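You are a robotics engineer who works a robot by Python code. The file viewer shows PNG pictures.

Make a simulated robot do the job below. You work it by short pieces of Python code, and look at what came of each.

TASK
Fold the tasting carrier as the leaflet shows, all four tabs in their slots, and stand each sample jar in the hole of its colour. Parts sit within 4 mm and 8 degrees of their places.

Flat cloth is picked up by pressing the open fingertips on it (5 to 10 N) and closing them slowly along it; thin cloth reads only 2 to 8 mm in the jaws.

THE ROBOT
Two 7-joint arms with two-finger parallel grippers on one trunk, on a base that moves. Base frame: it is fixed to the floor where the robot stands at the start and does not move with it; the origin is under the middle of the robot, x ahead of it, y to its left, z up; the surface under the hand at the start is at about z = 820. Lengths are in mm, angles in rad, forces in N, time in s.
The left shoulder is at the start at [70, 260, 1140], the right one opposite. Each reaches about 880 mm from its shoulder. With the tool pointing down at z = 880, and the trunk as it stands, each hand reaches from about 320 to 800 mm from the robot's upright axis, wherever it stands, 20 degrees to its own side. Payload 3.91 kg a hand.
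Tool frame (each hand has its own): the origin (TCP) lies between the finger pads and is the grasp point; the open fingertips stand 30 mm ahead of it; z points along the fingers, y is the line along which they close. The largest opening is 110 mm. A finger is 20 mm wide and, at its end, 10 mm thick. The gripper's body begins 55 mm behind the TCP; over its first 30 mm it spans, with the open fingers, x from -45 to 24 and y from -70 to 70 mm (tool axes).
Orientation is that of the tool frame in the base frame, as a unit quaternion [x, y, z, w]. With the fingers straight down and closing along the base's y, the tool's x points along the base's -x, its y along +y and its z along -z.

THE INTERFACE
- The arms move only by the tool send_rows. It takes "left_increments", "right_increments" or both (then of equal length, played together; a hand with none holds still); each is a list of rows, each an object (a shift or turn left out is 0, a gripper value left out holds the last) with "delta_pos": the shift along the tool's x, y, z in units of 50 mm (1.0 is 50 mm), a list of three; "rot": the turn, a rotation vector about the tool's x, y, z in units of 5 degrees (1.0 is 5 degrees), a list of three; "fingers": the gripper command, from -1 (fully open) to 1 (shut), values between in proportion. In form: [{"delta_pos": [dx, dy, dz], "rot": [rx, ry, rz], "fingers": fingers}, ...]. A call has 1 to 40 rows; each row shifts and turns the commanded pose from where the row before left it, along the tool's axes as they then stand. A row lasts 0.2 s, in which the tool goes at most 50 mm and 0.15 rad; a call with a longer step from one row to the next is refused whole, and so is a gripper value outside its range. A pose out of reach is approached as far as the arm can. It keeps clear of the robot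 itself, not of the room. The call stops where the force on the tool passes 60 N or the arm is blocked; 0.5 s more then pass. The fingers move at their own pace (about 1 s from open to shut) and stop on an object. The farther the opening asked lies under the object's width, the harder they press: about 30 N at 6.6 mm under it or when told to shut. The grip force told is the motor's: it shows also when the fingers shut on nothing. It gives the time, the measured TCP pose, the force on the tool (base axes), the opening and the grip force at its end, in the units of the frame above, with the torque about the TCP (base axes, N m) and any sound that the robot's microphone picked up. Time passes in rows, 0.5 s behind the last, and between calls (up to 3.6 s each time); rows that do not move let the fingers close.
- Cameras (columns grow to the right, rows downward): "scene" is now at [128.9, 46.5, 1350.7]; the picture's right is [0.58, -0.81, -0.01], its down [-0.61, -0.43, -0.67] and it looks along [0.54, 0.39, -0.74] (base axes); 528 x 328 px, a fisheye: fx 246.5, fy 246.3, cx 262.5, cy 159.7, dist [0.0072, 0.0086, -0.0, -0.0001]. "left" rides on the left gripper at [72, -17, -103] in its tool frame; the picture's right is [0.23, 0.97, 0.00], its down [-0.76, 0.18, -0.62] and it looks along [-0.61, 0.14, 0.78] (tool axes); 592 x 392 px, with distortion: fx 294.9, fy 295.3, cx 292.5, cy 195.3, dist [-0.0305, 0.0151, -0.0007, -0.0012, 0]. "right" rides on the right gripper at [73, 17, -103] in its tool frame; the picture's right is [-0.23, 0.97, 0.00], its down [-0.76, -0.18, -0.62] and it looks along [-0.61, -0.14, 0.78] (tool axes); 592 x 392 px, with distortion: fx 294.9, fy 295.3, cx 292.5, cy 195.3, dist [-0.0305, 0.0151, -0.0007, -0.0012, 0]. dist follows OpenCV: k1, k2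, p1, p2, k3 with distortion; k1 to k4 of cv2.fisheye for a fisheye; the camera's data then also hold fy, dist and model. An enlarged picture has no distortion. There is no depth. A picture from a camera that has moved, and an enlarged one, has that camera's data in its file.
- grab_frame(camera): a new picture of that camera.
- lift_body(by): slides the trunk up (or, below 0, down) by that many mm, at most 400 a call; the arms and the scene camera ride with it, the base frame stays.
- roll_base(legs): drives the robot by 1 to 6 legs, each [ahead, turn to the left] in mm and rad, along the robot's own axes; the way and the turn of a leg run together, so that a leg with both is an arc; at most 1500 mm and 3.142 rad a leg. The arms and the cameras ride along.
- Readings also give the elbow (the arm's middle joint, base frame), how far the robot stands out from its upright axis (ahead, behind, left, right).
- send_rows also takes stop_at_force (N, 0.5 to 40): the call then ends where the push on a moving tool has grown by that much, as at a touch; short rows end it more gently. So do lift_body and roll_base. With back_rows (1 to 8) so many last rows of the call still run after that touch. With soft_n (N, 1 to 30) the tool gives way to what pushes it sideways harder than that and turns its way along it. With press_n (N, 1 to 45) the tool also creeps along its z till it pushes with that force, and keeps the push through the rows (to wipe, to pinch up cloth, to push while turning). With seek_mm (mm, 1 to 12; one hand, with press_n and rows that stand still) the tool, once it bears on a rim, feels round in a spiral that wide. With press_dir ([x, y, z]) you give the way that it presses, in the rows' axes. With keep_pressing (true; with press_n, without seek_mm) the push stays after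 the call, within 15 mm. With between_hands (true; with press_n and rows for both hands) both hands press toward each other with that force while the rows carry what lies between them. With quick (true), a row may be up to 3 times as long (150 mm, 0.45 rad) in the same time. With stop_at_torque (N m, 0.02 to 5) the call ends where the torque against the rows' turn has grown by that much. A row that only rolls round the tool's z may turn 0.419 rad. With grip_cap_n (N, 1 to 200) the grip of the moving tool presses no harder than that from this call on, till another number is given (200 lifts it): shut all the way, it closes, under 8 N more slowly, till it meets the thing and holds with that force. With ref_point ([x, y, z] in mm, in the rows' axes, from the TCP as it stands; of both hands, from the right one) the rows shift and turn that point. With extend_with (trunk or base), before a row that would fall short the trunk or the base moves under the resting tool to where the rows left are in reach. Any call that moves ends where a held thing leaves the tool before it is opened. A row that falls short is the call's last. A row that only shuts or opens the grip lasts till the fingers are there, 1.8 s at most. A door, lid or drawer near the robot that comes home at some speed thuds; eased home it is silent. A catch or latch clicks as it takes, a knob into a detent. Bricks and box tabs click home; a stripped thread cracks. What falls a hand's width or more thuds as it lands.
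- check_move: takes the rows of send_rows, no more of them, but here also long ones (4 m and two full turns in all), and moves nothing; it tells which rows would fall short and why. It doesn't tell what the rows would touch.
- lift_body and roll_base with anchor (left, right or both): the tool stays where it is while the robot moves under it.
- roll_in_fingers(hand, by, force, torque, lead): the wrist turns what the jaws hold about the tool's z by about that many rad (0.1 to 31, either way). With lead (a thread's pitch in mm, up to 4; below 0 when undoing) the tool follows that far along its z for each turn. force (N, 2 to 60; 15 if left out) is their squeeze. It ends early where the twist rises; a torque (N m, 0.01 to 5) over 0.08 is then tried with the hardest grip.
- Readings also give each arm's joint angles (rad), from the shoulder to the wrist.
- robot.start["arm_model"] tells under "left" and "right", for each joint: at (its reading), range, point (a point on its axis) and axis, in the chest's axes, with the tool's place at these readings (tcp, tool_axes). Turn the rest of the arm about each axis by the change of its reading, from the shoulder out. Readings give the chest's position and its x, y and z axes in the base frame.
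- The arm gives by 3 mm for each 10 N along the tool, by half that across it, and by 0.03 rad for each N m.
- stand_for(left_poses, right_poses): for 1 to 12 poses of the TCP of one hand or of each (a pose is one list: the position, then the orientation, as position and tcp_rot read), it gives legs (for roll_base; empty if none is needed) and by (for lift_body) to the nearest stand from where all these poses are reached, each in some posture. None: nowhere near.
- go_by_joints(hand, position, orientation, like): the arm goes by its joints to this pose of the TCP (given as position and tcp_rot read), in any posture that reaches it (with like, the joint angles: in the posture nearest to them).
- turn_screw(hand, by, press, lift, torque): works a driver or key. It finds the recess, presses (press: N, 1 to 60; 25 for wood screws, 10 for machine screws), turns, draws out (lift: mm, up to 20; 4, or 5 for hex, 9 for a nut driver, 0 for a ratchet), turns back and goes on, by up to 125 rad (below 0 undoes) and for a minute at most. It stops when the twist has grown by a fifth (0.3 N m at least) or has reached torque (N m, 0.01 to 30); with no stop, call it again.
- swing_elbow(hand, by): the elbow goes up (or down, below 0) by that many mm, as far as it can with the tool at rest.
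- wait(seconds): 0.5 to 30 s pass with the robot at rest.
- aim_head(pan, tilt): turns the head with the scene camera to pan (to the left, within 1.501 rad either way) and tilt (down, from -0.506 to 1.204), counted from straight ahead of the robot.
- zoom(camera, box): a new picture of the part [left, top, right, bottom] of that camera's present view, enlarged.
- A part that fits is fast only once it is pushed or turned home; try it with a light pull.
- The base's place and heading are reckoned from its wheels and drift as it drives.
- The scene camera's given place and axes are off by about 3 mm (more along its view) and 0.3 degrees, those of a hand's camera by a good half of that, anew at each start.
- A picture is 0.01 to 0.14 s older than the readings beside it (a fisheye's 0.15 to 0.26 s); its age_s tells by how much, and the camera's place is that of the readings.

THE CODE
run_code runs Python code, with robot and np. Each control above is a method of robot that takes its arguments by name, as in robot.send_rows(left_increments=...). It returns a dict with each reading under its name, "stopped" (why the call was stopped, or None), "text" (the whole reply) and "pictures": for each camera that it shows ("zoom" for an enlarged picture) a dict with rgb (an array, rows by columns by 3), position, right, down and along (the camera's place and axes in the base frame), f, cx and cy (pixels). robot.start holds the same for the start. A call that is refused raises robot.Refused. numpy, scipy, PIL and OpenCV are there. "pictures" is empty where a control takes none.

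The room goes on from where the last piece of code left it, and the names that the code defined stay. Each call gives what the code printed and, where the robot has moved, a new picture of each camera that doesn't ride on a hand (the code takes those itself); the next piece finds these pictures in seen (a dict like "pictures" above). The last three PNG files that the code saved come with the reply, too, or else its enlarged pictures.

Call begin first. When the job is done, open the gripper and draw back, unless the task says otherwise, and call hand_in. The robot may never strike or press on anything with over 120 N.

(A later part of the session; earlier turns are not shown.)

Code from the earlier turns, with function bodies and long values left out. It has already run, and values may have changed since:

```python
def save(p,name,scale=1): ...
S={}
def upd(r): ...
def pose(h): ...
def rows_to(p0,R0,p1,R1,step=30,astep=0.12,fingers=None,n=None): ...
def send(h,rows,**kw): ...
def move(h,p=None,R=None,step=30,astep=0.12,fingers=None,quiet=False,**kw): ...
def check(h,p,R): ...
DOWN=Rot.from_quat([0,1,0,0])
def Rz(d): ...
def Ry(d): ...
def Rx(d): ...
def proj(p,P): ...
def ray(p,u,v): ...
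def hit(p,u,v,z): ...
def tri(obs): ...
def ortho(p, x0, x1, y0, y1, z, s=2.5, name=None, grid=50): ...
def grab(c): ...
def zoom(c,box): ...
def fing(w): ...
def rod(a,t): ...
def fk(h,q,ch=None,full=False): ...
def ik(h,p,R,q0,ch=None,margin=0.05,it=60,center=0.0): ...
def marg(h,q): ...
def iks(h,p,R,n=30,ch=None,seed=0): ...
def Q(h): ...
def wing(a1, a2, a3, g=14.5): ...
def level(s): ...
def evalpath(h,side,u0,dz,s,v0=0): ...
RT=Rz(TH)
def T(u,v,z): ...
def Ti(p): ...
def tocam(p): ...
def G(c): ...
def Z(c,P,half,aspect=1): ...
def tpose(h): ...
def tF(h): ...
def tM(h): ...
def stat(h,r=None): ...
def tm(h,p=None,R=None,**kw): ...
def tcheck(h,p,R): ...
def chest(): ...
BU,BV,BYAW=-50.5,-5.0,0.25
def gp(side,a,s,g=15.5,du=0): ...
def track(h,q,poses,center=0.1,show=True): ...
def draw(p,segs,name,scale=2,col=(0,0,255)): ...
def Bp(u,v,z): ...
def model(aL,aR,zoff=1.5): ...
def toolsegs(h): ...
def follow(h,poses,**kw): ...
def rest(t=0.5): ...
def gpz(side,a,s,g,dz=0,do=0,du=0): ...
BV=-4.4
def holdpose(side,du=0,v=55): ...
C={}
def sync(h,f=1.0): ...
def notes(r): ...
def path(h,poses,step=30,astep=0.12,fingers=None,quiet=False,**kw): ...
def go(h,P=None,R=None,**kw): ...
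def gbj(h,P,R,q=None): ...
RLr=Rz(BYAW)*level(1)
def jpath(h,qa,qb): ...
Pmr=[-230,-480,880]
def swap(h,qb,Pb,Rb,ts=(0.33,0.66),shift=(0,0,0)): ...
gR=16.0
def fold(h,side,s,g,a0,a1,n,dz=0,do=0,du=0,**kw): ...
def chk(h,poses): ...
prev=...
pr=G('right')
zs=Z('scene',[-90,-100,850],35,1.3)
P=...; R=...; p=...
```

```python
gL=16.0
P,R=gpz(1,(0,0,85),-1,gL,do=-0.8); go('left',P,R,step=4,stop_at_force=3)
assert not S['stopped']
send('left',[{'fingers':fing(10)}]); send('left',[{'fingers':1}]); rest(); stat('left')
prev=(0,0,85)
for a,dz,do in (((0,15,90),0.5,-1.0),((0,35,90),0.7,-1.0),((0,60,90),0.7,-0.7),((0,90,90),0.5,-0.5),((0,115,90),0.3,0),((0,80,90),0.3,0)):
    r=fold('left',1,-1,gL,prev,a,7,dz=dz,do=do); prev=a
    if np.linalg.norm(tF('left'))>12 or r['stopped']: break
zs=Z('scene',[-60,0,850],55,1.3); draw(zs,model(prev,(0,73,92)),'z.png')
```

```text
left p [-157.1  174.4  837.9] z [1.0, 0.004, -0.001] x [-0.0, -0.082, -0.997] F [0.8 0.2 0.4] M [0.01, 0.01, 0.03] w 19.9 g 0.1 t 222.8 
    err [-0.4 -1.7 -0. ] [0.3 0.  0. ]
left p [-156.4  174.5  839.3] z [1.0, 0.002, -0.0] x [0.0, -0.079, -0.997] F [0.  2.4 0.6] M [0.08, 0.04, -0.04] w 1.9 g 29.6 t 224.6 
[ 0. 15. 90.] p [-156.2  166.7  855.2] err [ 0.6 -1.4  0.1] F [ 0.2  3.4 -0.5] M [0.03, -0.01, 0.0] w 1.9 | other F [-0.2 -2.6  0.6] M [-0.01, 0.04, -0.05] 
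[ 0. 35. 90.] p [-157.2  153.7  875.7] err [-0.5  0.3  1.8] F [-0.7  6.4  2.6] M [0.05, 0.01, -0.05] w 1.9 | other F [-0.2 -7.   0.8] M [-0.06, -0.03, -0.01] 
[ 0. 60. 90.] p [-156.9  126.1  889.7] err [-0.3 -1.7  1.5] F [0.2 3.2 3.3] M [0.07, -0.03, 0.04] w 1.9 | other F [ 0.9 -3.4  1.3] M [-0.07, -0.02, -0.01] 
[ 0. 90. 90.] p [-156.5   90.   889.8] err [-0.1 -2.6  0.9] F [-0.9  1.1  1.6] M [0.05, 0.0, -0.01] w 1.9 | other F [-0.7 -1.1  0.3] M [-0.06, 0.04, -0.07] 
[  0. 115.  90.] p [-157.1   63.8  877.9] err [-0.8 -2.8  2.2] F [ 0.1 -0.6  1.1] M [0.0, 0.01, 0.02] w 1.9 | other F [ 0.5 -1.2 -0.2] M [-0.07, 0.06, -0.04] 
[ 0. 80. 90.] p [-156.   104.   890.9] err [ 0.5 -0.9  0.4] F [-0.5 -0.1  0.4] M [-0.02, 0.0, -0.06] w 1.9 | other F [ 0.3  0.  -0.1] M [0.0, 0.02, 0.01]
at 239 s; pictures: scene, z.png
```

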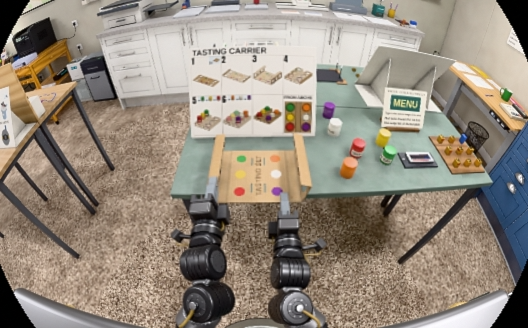

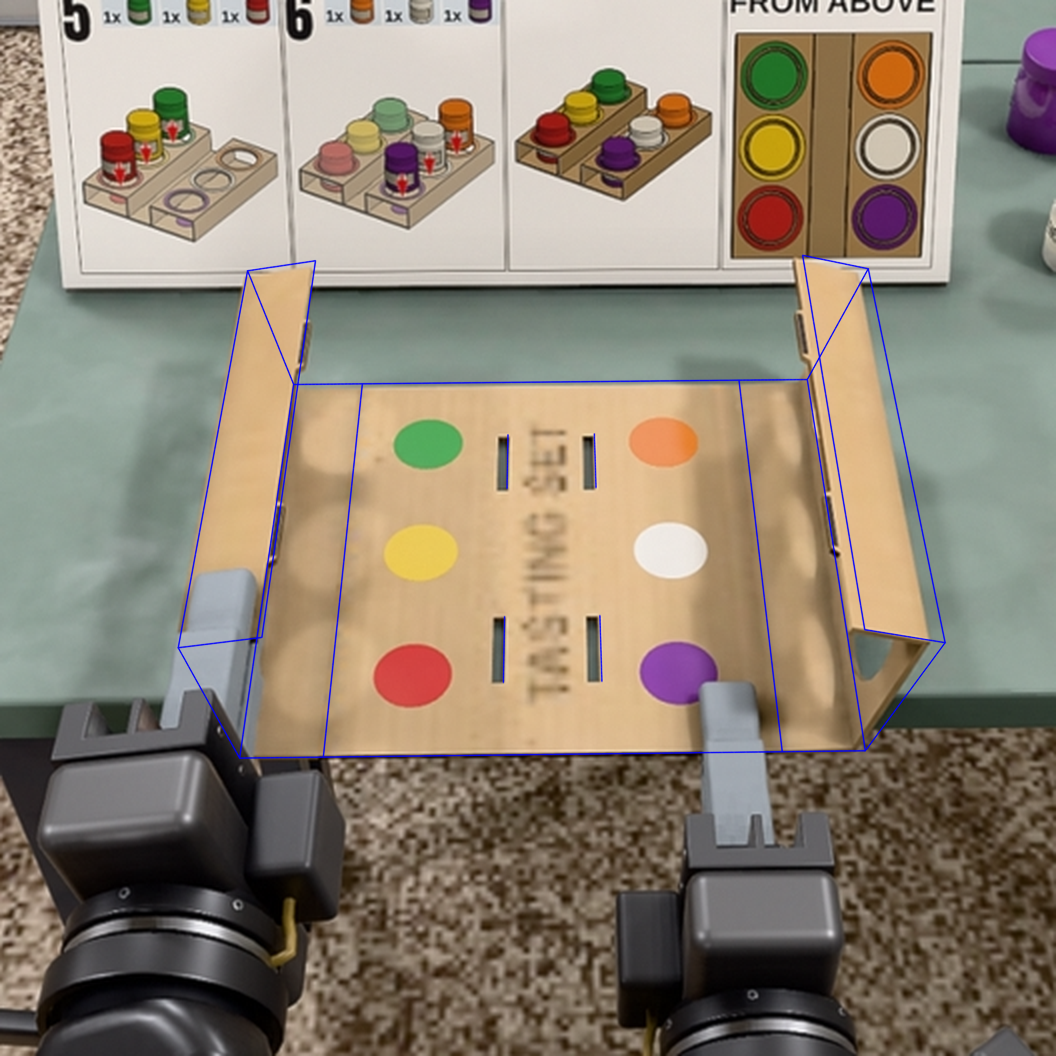

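```python
send('right',[{'fingers':fing(20)}])
p,R=C['right']; go('right',p+[-60,0,0],R,step=10)
path('right',[([-220,-250,840],Rz(BYAW)*level(-1)),([-225,-380,860],Rx(90)*level(-1)),(Pmr,RLr)]); print(Q('right').tolist())
RH=Rz(90)*DOWN
qa,e=ik('right',T(-260,-330,1080),RT*RH,[2.59,0.79,-2.18,2.28,-1.28,0.64,1.35],center=0.1); print(np.round(qa,2).tolist(),e)
jpath('right',Q('right'),qa)
```

```text
right p [-215.8  -74.8  823.8] z [1.0, 0.006, 0.001] x [0.006, -1.0, 0.005] F [-0.   0.4 -0.6] M [0.01, -0.02, -0.01] w 19.9 g 0.1 t 240.8 
    err [-0.6  0.   2.1] [-0.3 -0.   0.1]
right p [-230.6 -480.2  881.1] z [1.0, 0.008, 0.002] x [-0.008, 1.0, 0.002] F [ 0.3 -0.1 -0.7] M [0.01, -0.0, 0.03] w 19.9 g 0.1 t 248.1 
    err [-0.6 -0.2  1.1] [ 0.1 -0.1  0.2]
[-0.625, 1.225, -0.375, 2.204, 0.949, -0.154, 2.34]
[2.59, 0.79, -2.18, 2.28, -1.27, 0.63, 1.35] 0.0016123412992485673
dev 245
   [-230.1 -480.2  879.4]
   [-184.7 -372.1  903.1]
   [-167.8 -261.7  942.7]
   [-183.8 -168.4  979.2]
   [-219.  -111.6  995.5]
   [-249.  -104.1  991.7]
   [-257.2 -147.4  988.6]
   [-251.1 -230.  1014.3]
   [-260. -330. 1080.]
at 248 s; pictures: scene
```

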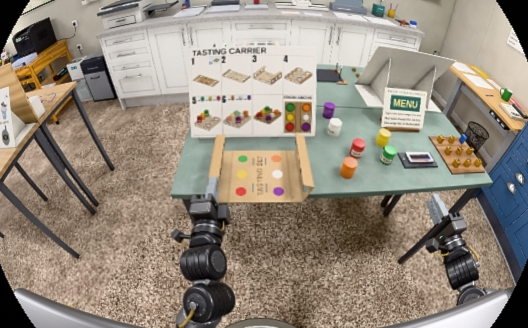

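```python
swap('right',qa,[-260,-330,1080],RH,shift=(-20,-120,15))
PH=np.array([BU+5,BV-32,0])
print(chk('right',[(PH+[0,0,1000],RH),(PH+[0,0,853],RH)]))
go('right',PH+[0,0,1000],RH,fingers=fing(90))
go('right',PH+[0,0,900],RH,step=20)
pr=G('right'); draw(pr,model(prev,(0,73,92)),'r.png'); ortho(pr,-170,70,-120,130,823.3,4,'o.png',20);
```

```text
right p [-194.  -318.8  983.6] z [0.565, 0.808, 0.167] x [-0.672, 0.567, -0.476] F [-0.1 -0.3  0.1] M [-0.02, -0.01, -0.02] w 19.9 g 0.1 t 250.4 
[0.276, 1.403, -0.916, 2.143, 0.438, 0.443, 2.196] elbow [-530.9 -639.4 1062.1]
right p [-272.9 -232.6 1006.5] z [-0.155, 0.877, -0.454] x [-0.296, -0.48, -0.826] F [-0.3  0.2  0. ] M [-0.01, 0.0, -0.02] w 19.9 g 0.0 t 253.5 
[1.47, 1.276, -1.449, 2.253, -0.661, 0.672, 1.525] elbow [-436.5 -623.6 1130.1]
right p [-258.4 -330.6 1079.2] z [-0.001, 0.004, -1.0] x [-0.001, -1.0, -0.004] F [0.2 0.4 0.3] M [-0.02, 0.0, -0.02] w 19.9 g 0.1 t 256.4 
[2.569, 0.815, -2.14, 2.293, -1.3, 0.621, 1.363] elbow [-410.9 -527.8 1362.5]
every row is in reach
right p [ -44.8  -37.  1002.2] z [-0.003, 0.0, -1.0] x [0.0, -1.0, -0.0] F [0.8 0.4 0.3] M [0.04, -0.01, 0.01] w 89.8 g 0.1 t 259.4 
    err [ 0.7 -0.6  2.2] [0.  0.2 0. ]
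right p [-45.5 -36.  898.1] z [-0.002, -0.001, -1.0] x [0.0, -1.0, 0.001] F [-0.1  0.3  0.7] M [0.02, 0.03, 0.0] w 89.8 g 0.0 t 260.9 
    err [ 0.   0.4 -1.9] [-0.1  0.1  0. ]
at 261 s; pictures: scene, r.png, o.png
```

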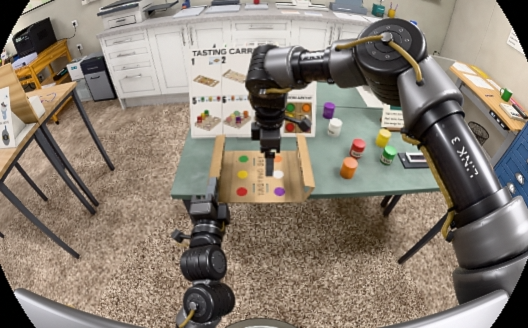

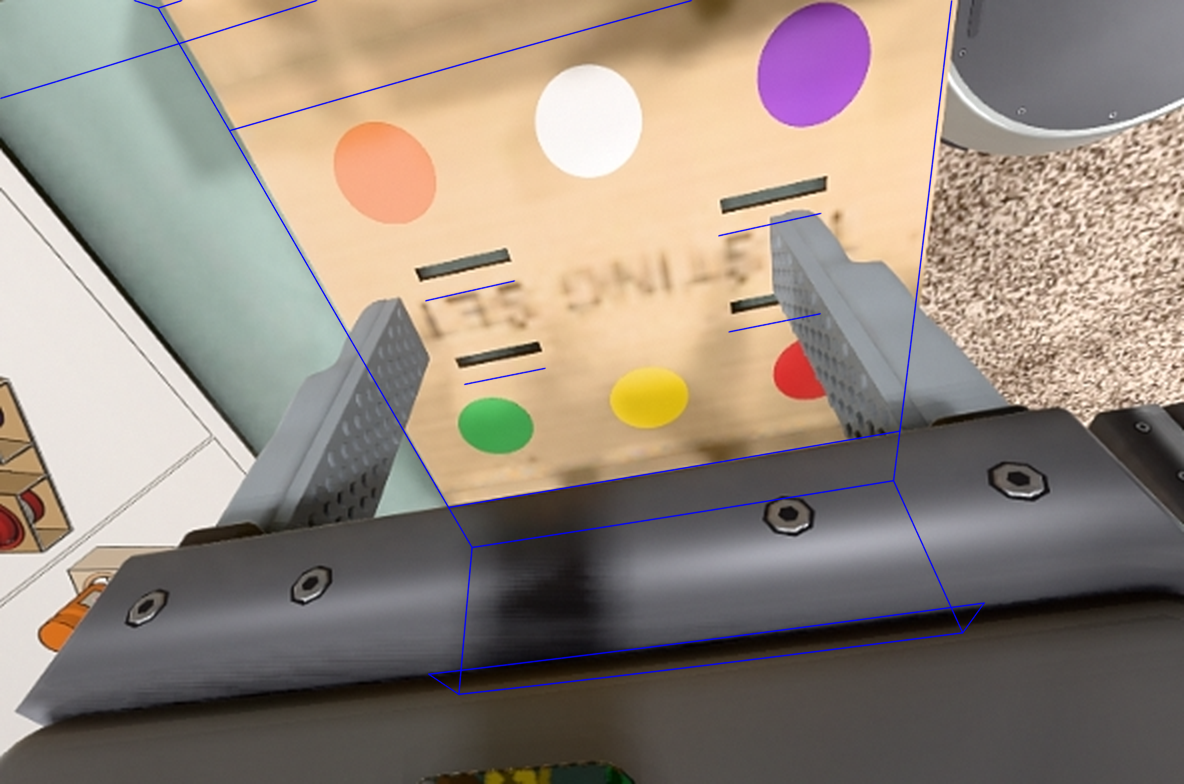

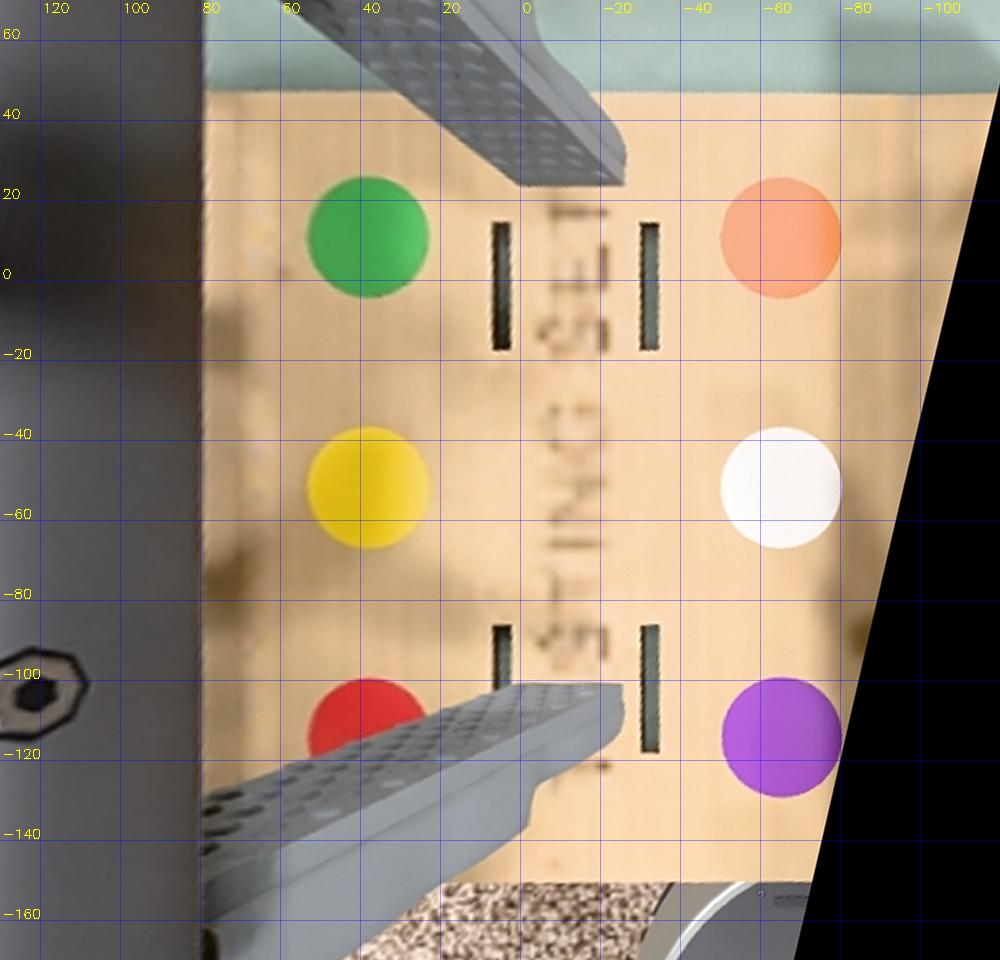

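```python
BU,BV,BYAW=-51.8,-13.7,0.0
PH=np.array([BU+1,BV-36,0])
go('right',PH+[0,0,864],RH,step=10,fingers=fing(100),stop_at_force=4)
go('right',PH+[0,0,848],RH,step=2,stop_at_force=3)
r=upd(robot.send_rows(right_increments=[{}]*5,press_n=9,keep_pressing=True)); stat('right'); sync('right'); stat('left')
send('left',[{'fingers':fing(20)}])
p,R=C['left']; go('left',p+[-48,0,0],R,step=8)
pr=G('right'); draw(pr,model(prev,(0,73,92)),'r.png'); ortho(pr,-170,70,-120,130,823.3,4,'o.png',20);
pl=G('left'); draw(pl,model((0,73,95),(0,73,92),0),'l.png')
```

```text
right p [-50.7 -48.5 862.9] z [-0.003, 0.0, -1.0] x [0.0, -1.0, -0.0] F [-0.7 -0.1  0.3] M [0.02, 0.03, -0.01] w 99.7 g 0.0 t 262.9 
    err [ 0.1  1.2 -1.1] [0.  0.2 0. ]
right p [-49.9 -48.5 853.6] z [-0.002, -0.001, -1.0] x [0.0, -1.0, 0.001] F [-0.3  0.7  1.1] M [0.01, -0.02, 0.0] w 99.7 g 0.1 t 264.8 STOP stopped in row 7 (right hand): the force on the tool changed by as much as was asked; the 
    err [0. 0. 0.] [0. 0. 0.]
right p [-50.3 -48.7 853.4] z [0.0, -0.0, -1.0] x [-0.001, -1.0, 0.0] F [-1.3 -1.1  9.3] M [-0.06, -0.01, 0.01] w 99.8 g 0.4 t 265.9 
left p [-156.4  102.2  889.8] z [1.0, 0.003, 0.0] x [-0.003, 0.985, -0.17] F [ 1.1  0.5 -0.9] M [-0.02, 0.02, 0.02] w 1.9 g 29.8 t 265.9 
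left p [-203.5  103.3  889.2] z [1.0, 0.003, -0.002] x [-0.003, 0.985, -0.172] F [-0.2 -0.6 -0.2] M [0.0, 0.01, -0.02] w 19.9 g 0.1 t 269.1 
    err [ 1.  -1.7 -1.3] [ 0.1  0.1 -0.1]
at 269 s; pictures: scene, r.png, o.png, l.png
```

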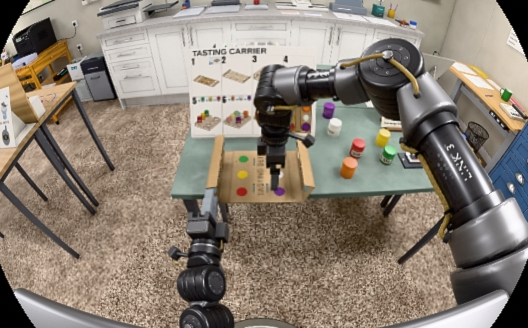

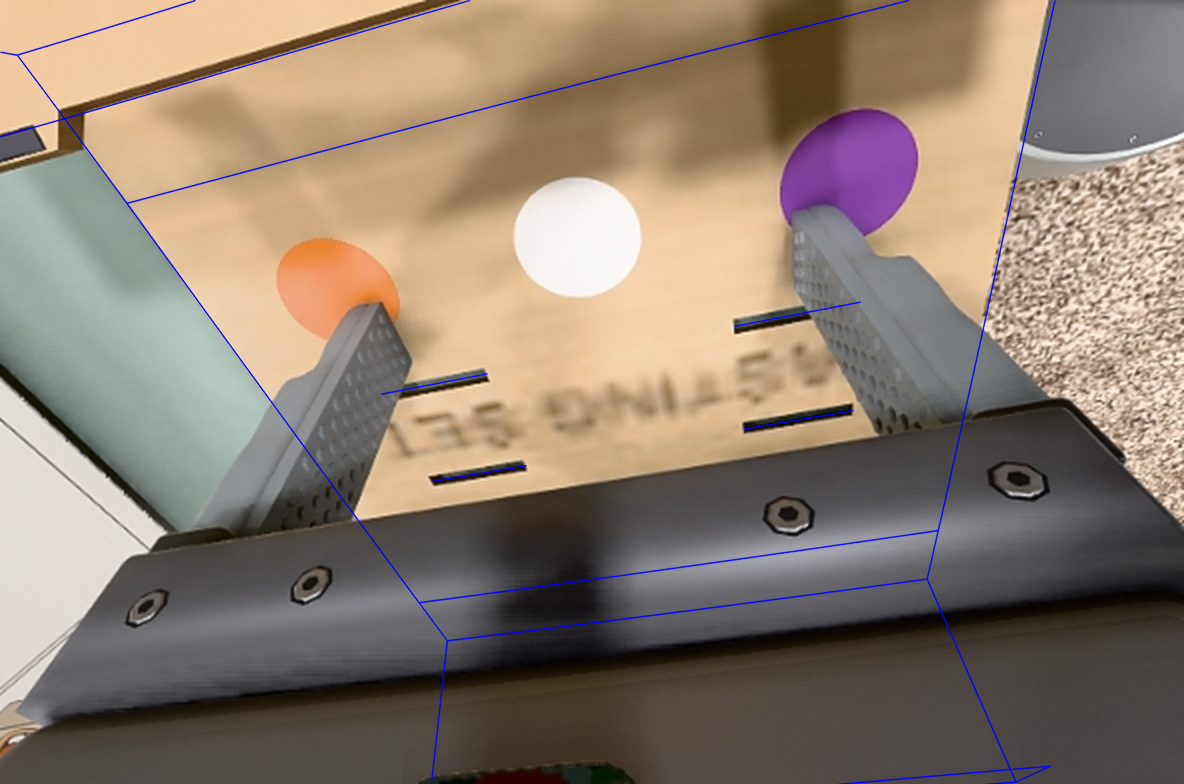

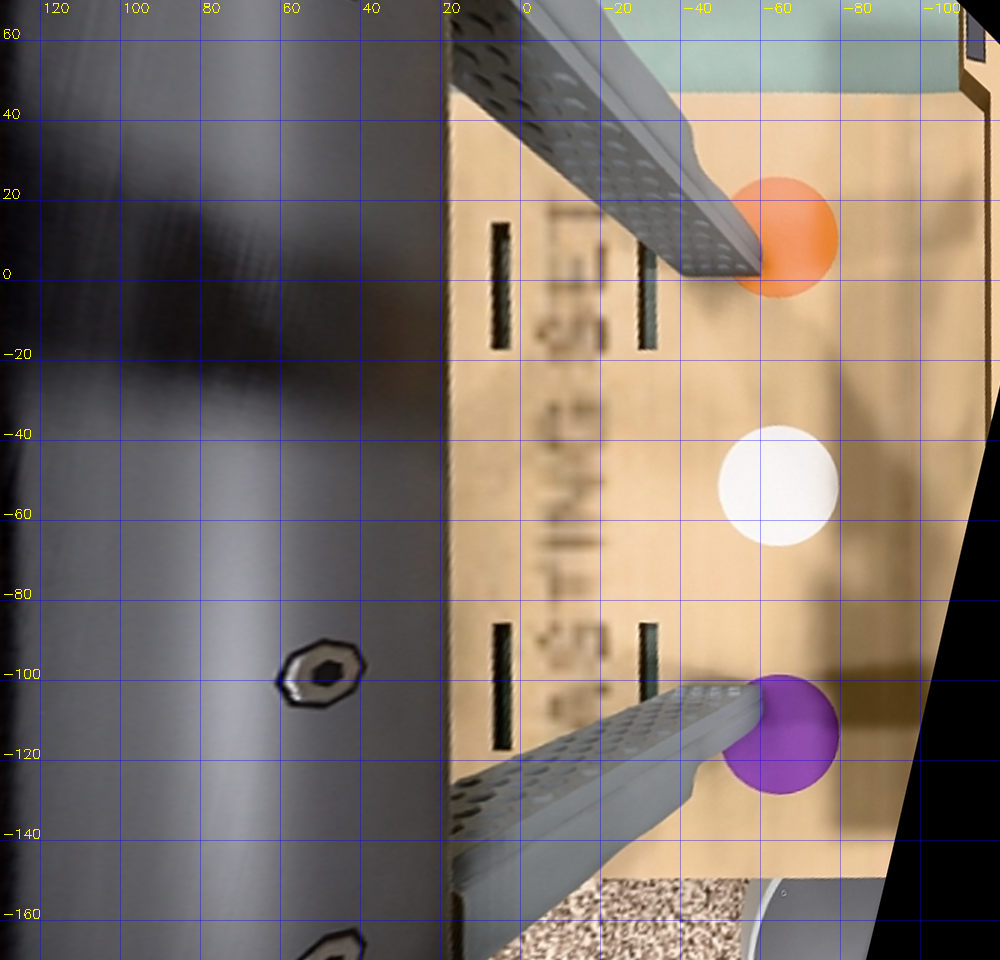

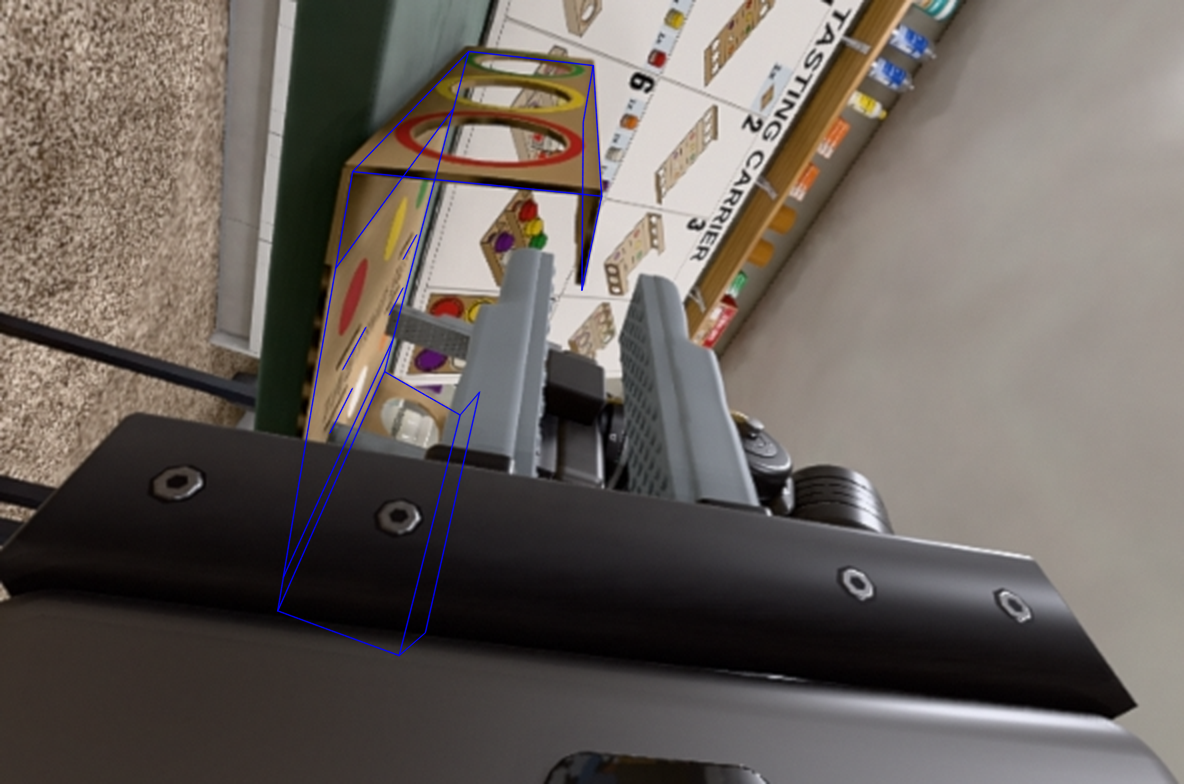

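```python
aL=(0,73,95); gL=15.0
P,R=gp(1,aL,1,gL,du=-48); p,R0=C['left']
poses=[(p+[-8,0,0],Rx(-60)*R0),(P+[-8,0,0],Rx(-120)*R0),(P,R)]
print(chk('left',poses+[gp(1,aL,1,gL)]+[gp(1,a,1,gL) for a in((30,73,92),(60,70,90),(90,60,90),(115,50,90),(90,80,90),(90,90,90))]))
path('left',poses); print(Q('left').tolist())
pl=Z('left',tpose('left')[0]+[50,0,0],80); draw(pl,model(aL,(0,73,92),0)+toolsegs('left'),'l.png')
```

```text
every row is in reach
left p [-205.1  103.   886.9] z [1.0, -0.002, -0.0] x [-0.002, -0.979, 0.206] F [ 0.   0.2 -0.3] M [-0.03, -0.01, -0.04] w 19.9 g 0.0 t 275.0 
    err [ 0.2 -2.  -1.7] [ 0.1  0.  -0.1]
[-0.223, -0.005, -0.782, 2.314, 0.813, -0.309, 1.246]
at 275 s; pictures: scene, l.png
```

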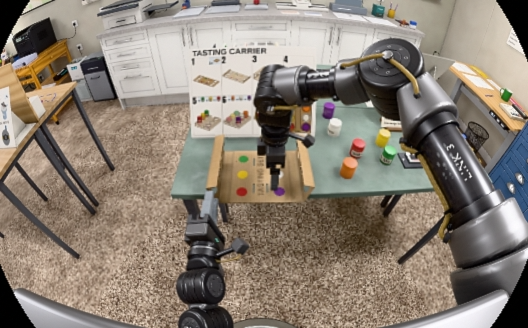

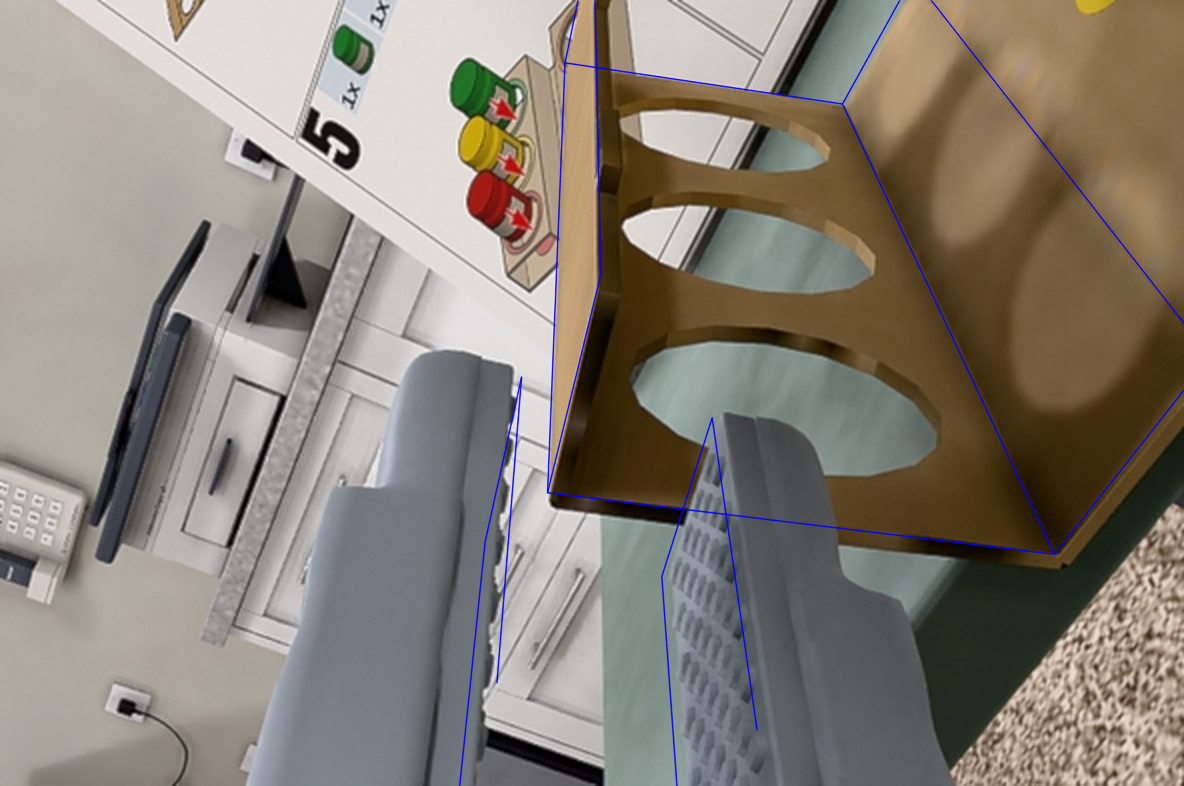

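```python
sync('left',0.7)
P,R=gpz(1,aL,1,gL,dz=-0.7,do=0.3); go('left',P,R,step=4,stop_at_force=3)
assert not S['stopped']
send('left',[{'fingers':fing(10)}]); send('left',[{'fingers':1}]); rest(); stat('left')
pl=Z('left',tpose('left')[0]+[20,0,0],60); draw(pl,model(aL,(0,73,92),0)+toolsegs('left'),'l.png')
zs=Z('scene',[-130,100,880],28); draw(zs,[],'z.png')
```

```text
left p [-156.5  105.   889.2] z [1.0, -0.003, -0.0] x [-0.003, -0.979, 0.204] F [-0.4 -0.6  0.1] M [0.01, 0.04, -0.02] w 19.9 g 0.0 t 277.8 
    err [ 0.8 -0.4  1.3] [ 0.2  0.  -0.2]
left p [-156.8  105.2  888.8] z [1.0, 0.005, -0.001] x [0.006, -0.979, 0.206] F [1.8 0.1 0.4] M [-0.01, 0.06, 0.02] w 1.8 g 24.0 t 279.9
at 280 s; pictures: scene, l.png, z.png
```

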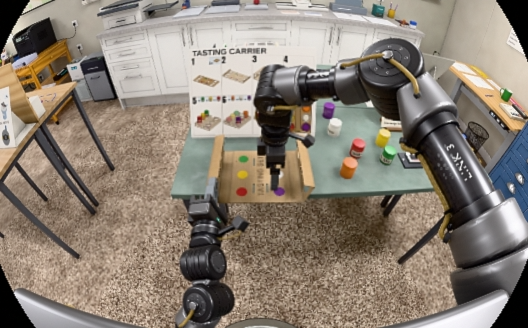

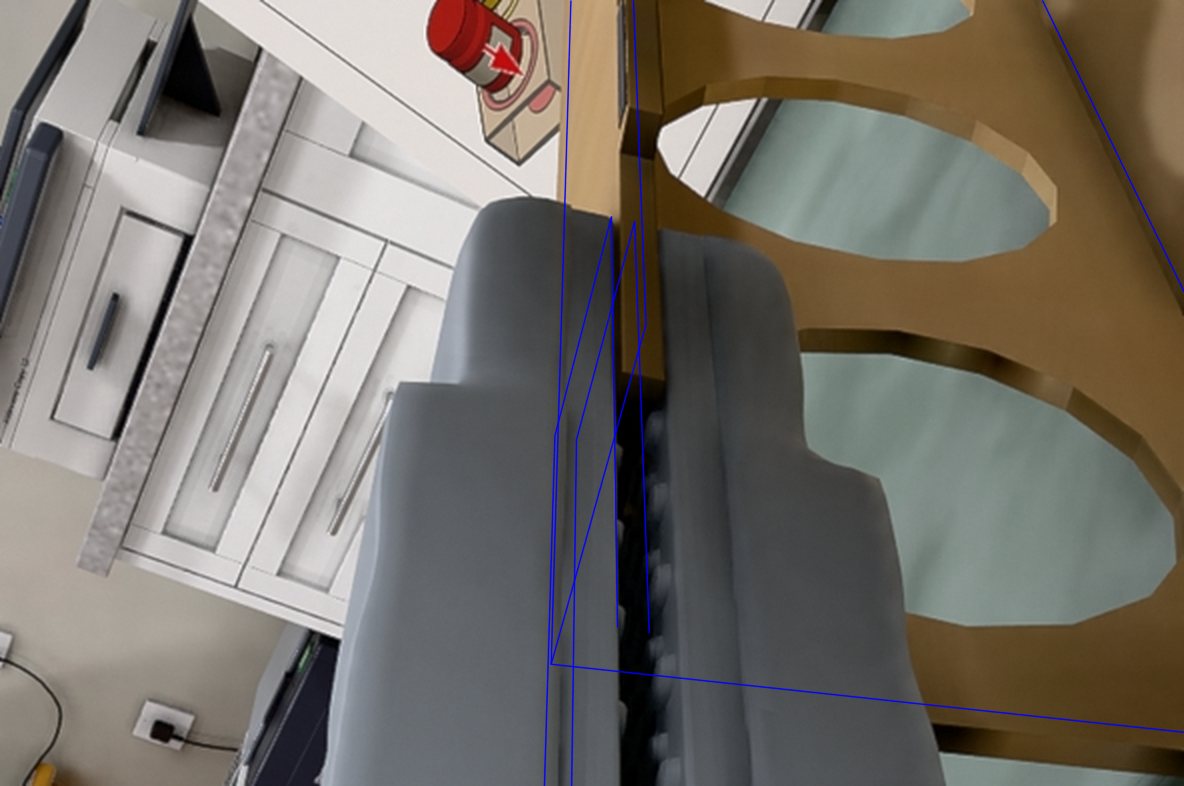

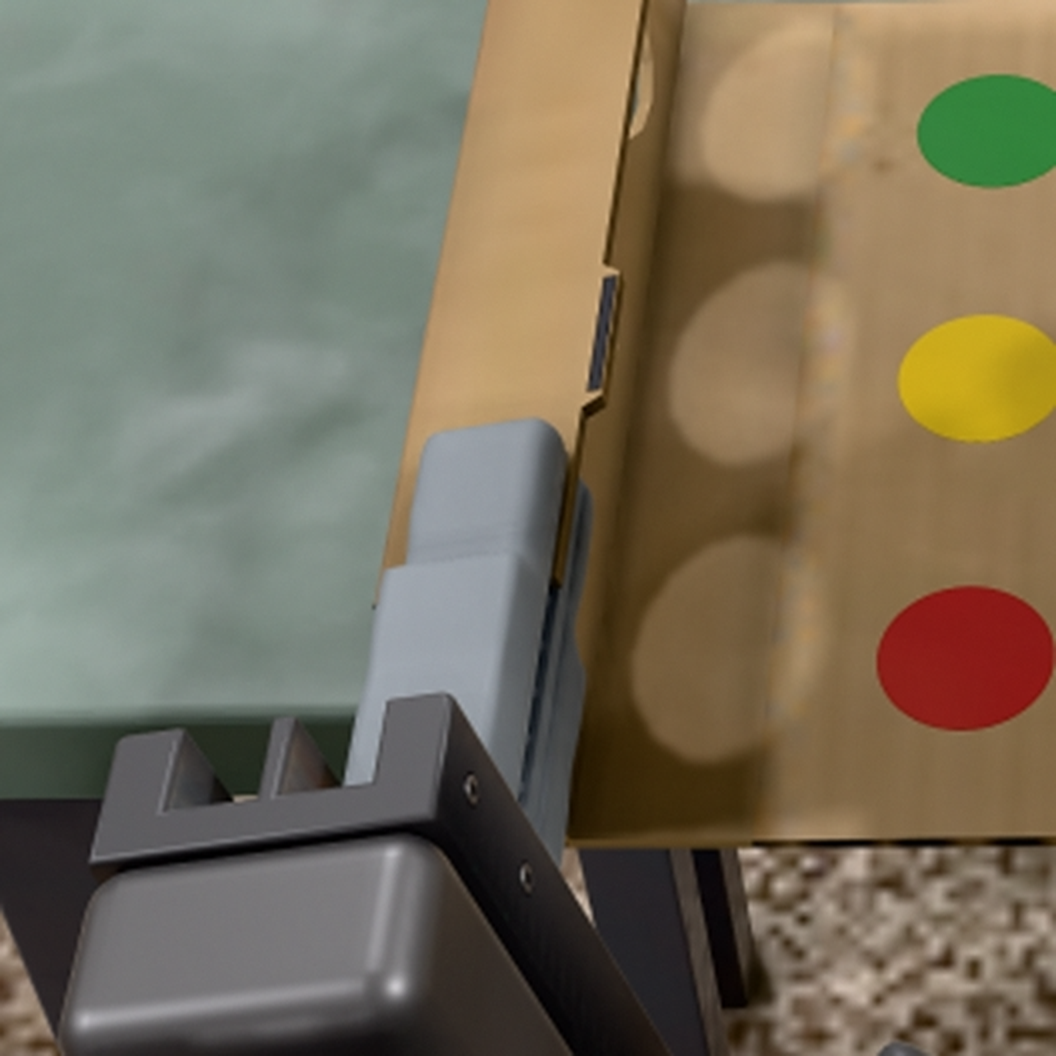

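```python
def intool(h,p,u,v,y=0):
    P,R=tpose(h); o,d=ray(p,u,v); o=R.inv().apply(o-P); d=R.inv().apply(d); return o+d*(y-o[1])/d[1]
def atu(p,u,v,U):
    o,d=ray(p,u,v); return o+d*(U-o[0])/d[0]
print('corner top',intool('left',pl,620/2,372/2,-1.5),'corner bottom',intool('left',pl,664/2,380/2,1.5))
print('finger corners',intool('left',pl,612/2,218/2,-1.5),intool('left',pl,662/2,230/2,1.5))
for U in (-150.3,-149,-152):
    a=atu(pl,642/2,376/2,U); print(U,a,tpose('left')[1].inv().apply(a-tpose('left')[0]))
# scene
for nm,(x,y) in dict(free_front=(561,582),crease_front=(374,605),free_mid=(582,410),crease_mid=(418,390)).items(): print(nm,hit(zs,x/2,y/2,892))
print(hit(zs,410/2,560/2,901),hit(zs,530/2,555/2,903),hit(zs,553/2,575/2,892))
```

```text
corner top [14.2 -1.5  0.1] corner bottom [13.6  1.5  1.2]
finger corners [12.8 -1.5 23.8] [15.   1.5 18.9]
-150.3 [-150.3   94.8  890. ] [10.5  0.9  6.5]
-149 [-149.    95.5  889.7] [9.8 1.1 7.8]
-152 [-152.    93.9  890.5] [11.5  0.7  4.7]
free_front [-150.5   95.4  892. ]
crease_front [-154.5  122.3  892. ]
free_mid [-117.4   96.2  892. ]
crease_mid [-113.1  121.9  892. ]
[-153.3  115.8  901. ] [-154.1   98.   903. ] [-149.2   96.8  892. ]
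at 280 s; pictures: none, as the robot has not moved
```

```python
send('left',[{'fingers':fing(10)}])
p,R=C['left']; go('left',p+R.apply([-2.3,0,0]),R)
send('left',[{'fingers':1}]); rest(); stat('left')
pl=Z('left',tpose('left')[0]+[20,0,0],60); draw(pl,toolsegs('left'),'l.png')
zs=Z('scene',[-130,100,880],28); draw(zs,[],'z.png')
```

```text
left p [-156.   108.7  889.6] z [1.0, -0.002, 0.002] x [-0.003, -0.979, 0.206] F [-0.6 -0.2 -0.2] M [0.01, 0.02, 0.01] w 10.3 g 0.1 t 282.1 
    err [1.3 1.1 2.2] [ 0.1 -0.1 -0.1]
left p [-155.9  108.7  889.7] z [1.0, -0.002, 0.002] x [-0.003, -0.979, 0.206] F [-1.2 -0.3 -0.1] M [0.02, 0.03, -0.05] w 1.9 g 29.8 t 283.4
at 283 s; pictures: scene, l.png, z.png
```

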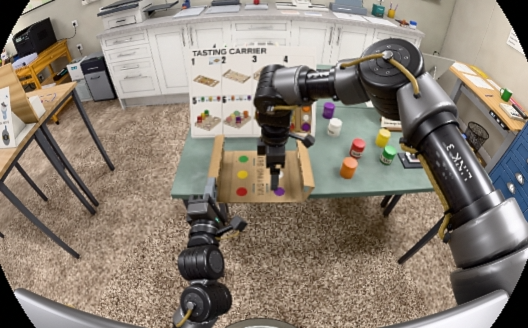

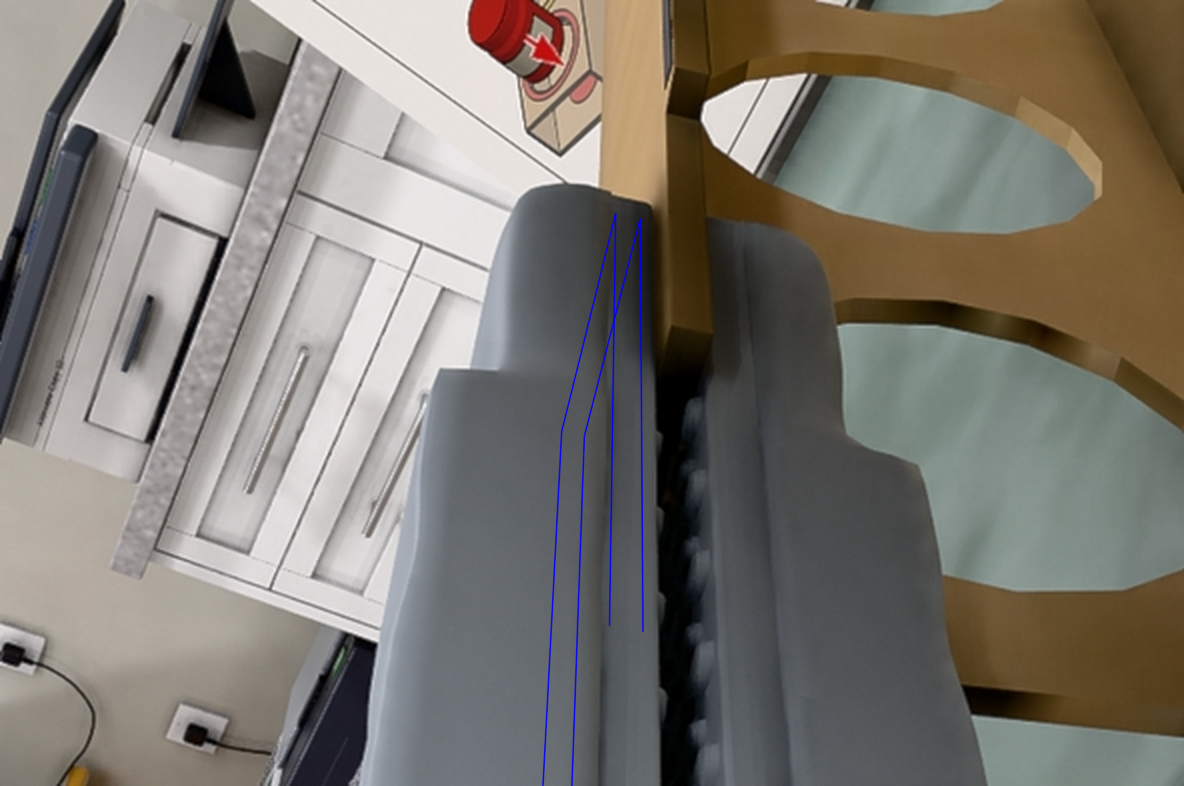

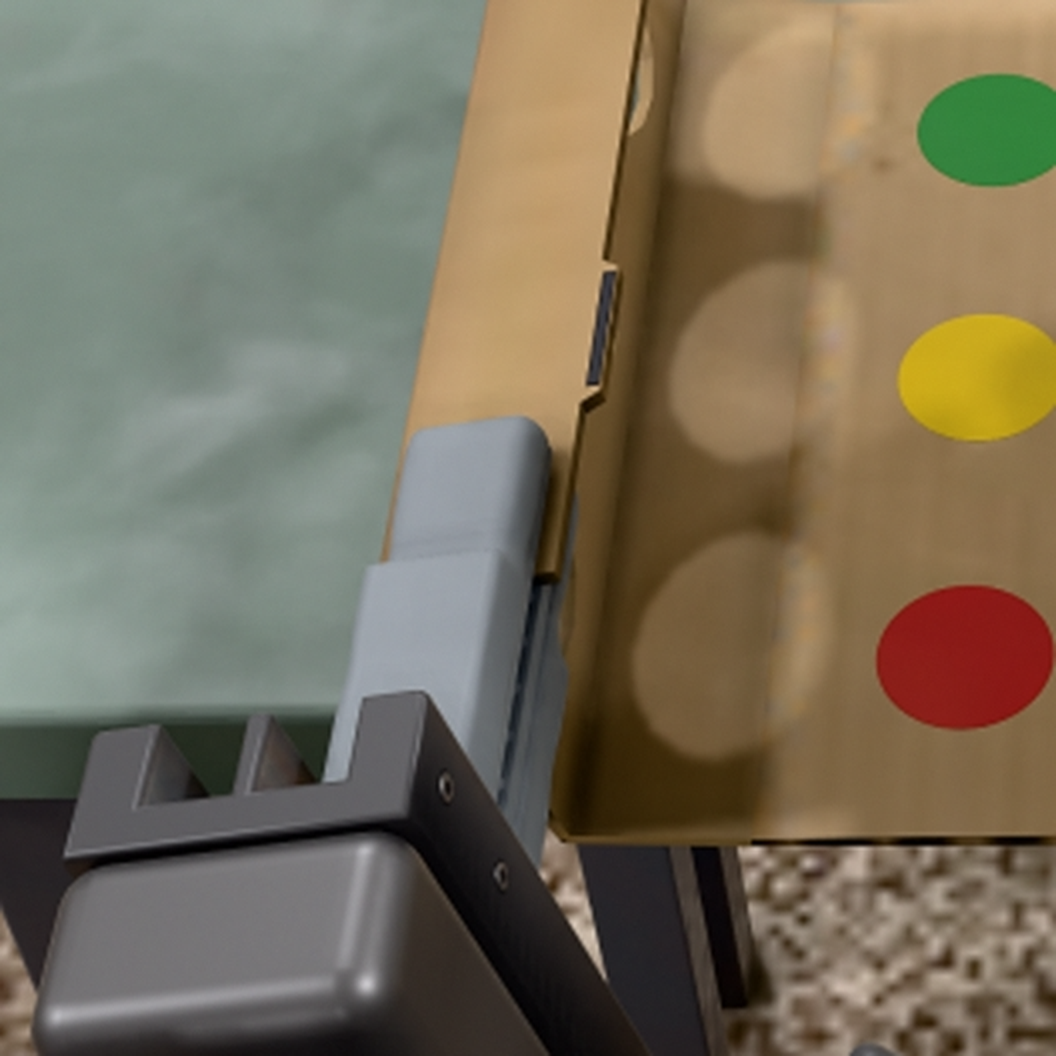

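```python
def camtcp(h,p):
    off=np.array([72,-17,-103.]) if h=='left' else np.array([73,17,-103.])
    return p['position']-tpose(h)[1].apply(off)
print(camtcp('left',pl),camtcp('left',G('left')))
for i in range(4):
    rest(0.5); stat('left'); print(camtcp('left',G('left')))
pl=Z('left',tpose('left')[0]+[20,0,0],60); draw(pl,toolsegs('left'),'l.png')
```

```text
[-156.1  105.5  888. ] [-156.1  105.5  888. ]
left p [-155.9  108.7  889.7] z [1.0, -0.002, 0.002] x [-0.003, -0.979, 0.206] F [-1.4 -0.6 -0.3] M [-0.04, -0.0, -0.04] w 1.9 g 30.1 t 283.9 
[-156.   105.6  888. ]
left p [-155.9  108.7  889.7] z [1.0, -0.002, 0.002] x [-0.003, -0.979, 0.206] F [ 0.  -0.9  0.1] M [-0.02, 0.01, 0.0] w 1.9 g 29.7 t 284.4 
[-156.   105.6  888. ]
left p [-155.8  108.7  889.7] z [1.0, -0.002, 0.002] x [-0.003, -0.979, 0.206] F [-0.1  0.  -0.4] M [-0.02, 0.05, -0.04] w 1.9 g 30.2 t 284.9 
[-156.   105.6  888. ]
left p [-155.8  108.7  889.7] z [1.0, -0.005, 0.003] x [-0.006, -0.978, 0.207] F [-0.4  0.4 -0.4] M [-0.05, 0.05, -0.03] w 1.9 g 29.7 t 285.5 
[-155.8  105.3  888.1]
at 285 s; pictures: scene, l.png
```

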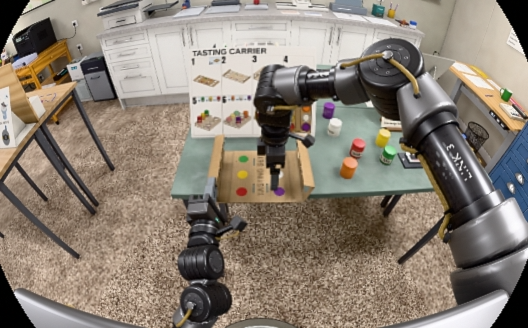

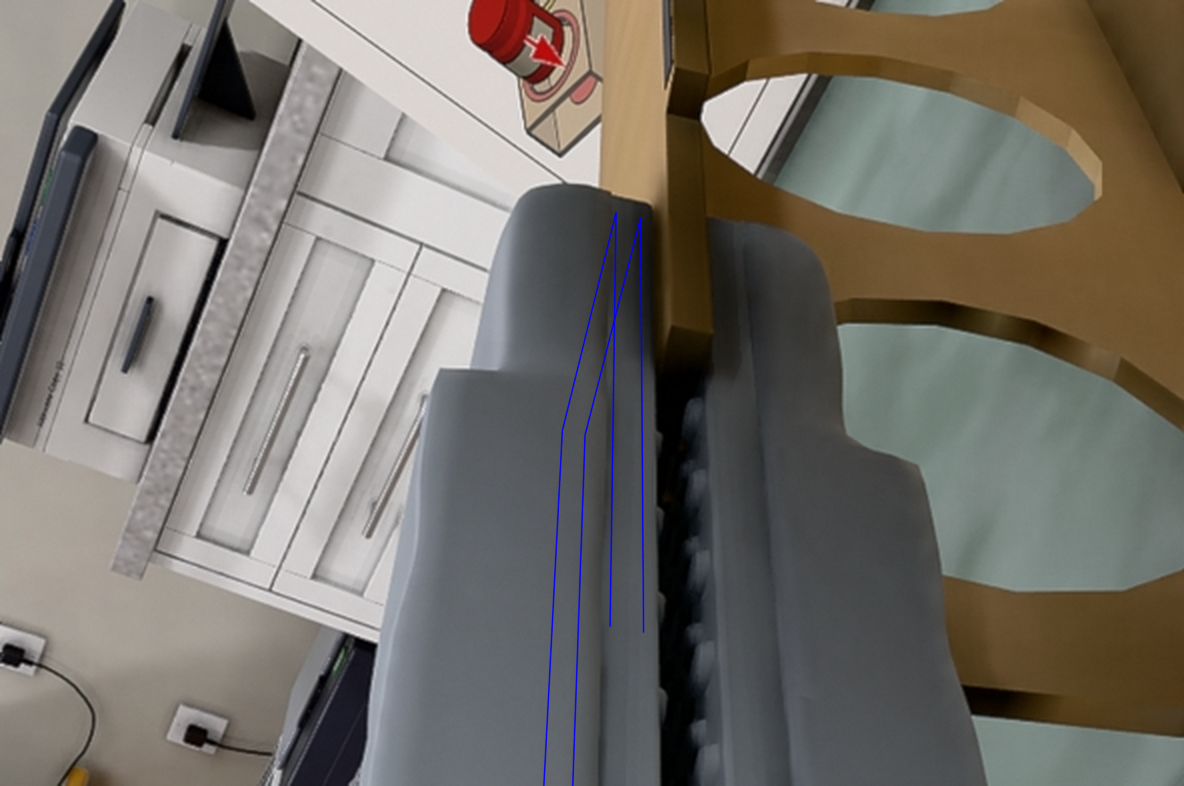

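```python
gL=14.5; W3=28.0; ZM=821.8
prev=(0,71.5,96.5)
for a in ((20,73,93),(45,72,91),(70,66,90),(92,58,90),(115,48,90),(92,68,90)):
    r=fold('left',1,1,gL,prev,a,7); prev=a
    if np.linalg.norm(tF('left'))>10 or r['stopped']: break
zs=Z('scene',[-90,10,850],35,1.2); draw(zs,[],'z.png')
pr=G('right'); draw(pr,model(prev,(0,73,92)),'r.png')
pl=G('left'); draw(pl,model(prev,(0,73,92),0),'l.png')
```

```text
[20. 73. 93.] p [-156.8   79.   897.7] err [ 0.5 -1.6  0.7] F [-0.1  0.  -3.6] M [-0.05, 0.01, -0.08] w 1.9 | other F [-0.6 -0.6  9.8] M [0.07, 0.04, 0.05] 
[45. 72. 91.] p [-157.1   48.   897.1] err [ 0.2 -0.5  1.4] F [ 0.3  1.4 -3.1] M [-0.01, 0.05, 0.06] w 1.9 | other F [-1.4 -2.2  9.1] M [0.05, -0.03, 0.2] 
[70. 66. 90.] p [-155.6   21.2  887.1] err [ 1.7 -1.3  1. ] F [ 1.9  2.4 -2.9] M [-0.05, -0.0, 0.22] w 1.9 | other F [-0.8 -1.3  7.9] M [0.06, 0.01, 0.14] 
[92. 58. 90.] p [-156.5    4.5  873.1] err [0.8 0.4 0.3] F [ 1.3  3.1 -2.8] M [-0.1, 0.01, 0.21] w 1.9 | other F [-1.3 -1.5  7.3] M [0.0, -0.03, 0.19] 
[115.  48.  90.] p [-156.   -10.2  856.2] err [1.3 0.5 1.3] F [ 0.8  5.2 -1. ] M [-0.07, 0.06, 0.24] w 1.9 | other F [-0.7 -4.2  9.6] M [-0.08, 0.05, 0.22] 
[92. 68. 90.] p [-155.7    0.7  862.1] err [ 1.6 -0.7  0.8] F [ 2.2  0.2 -0.6] M [-0.02, 0.02, 0.25] w 1.9 | other F [-1.3 -2.2  9.7] M [-0.05, -0.05, 0.1]
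at 299 s; pictures: scene, z.png, r.png, l.png
```

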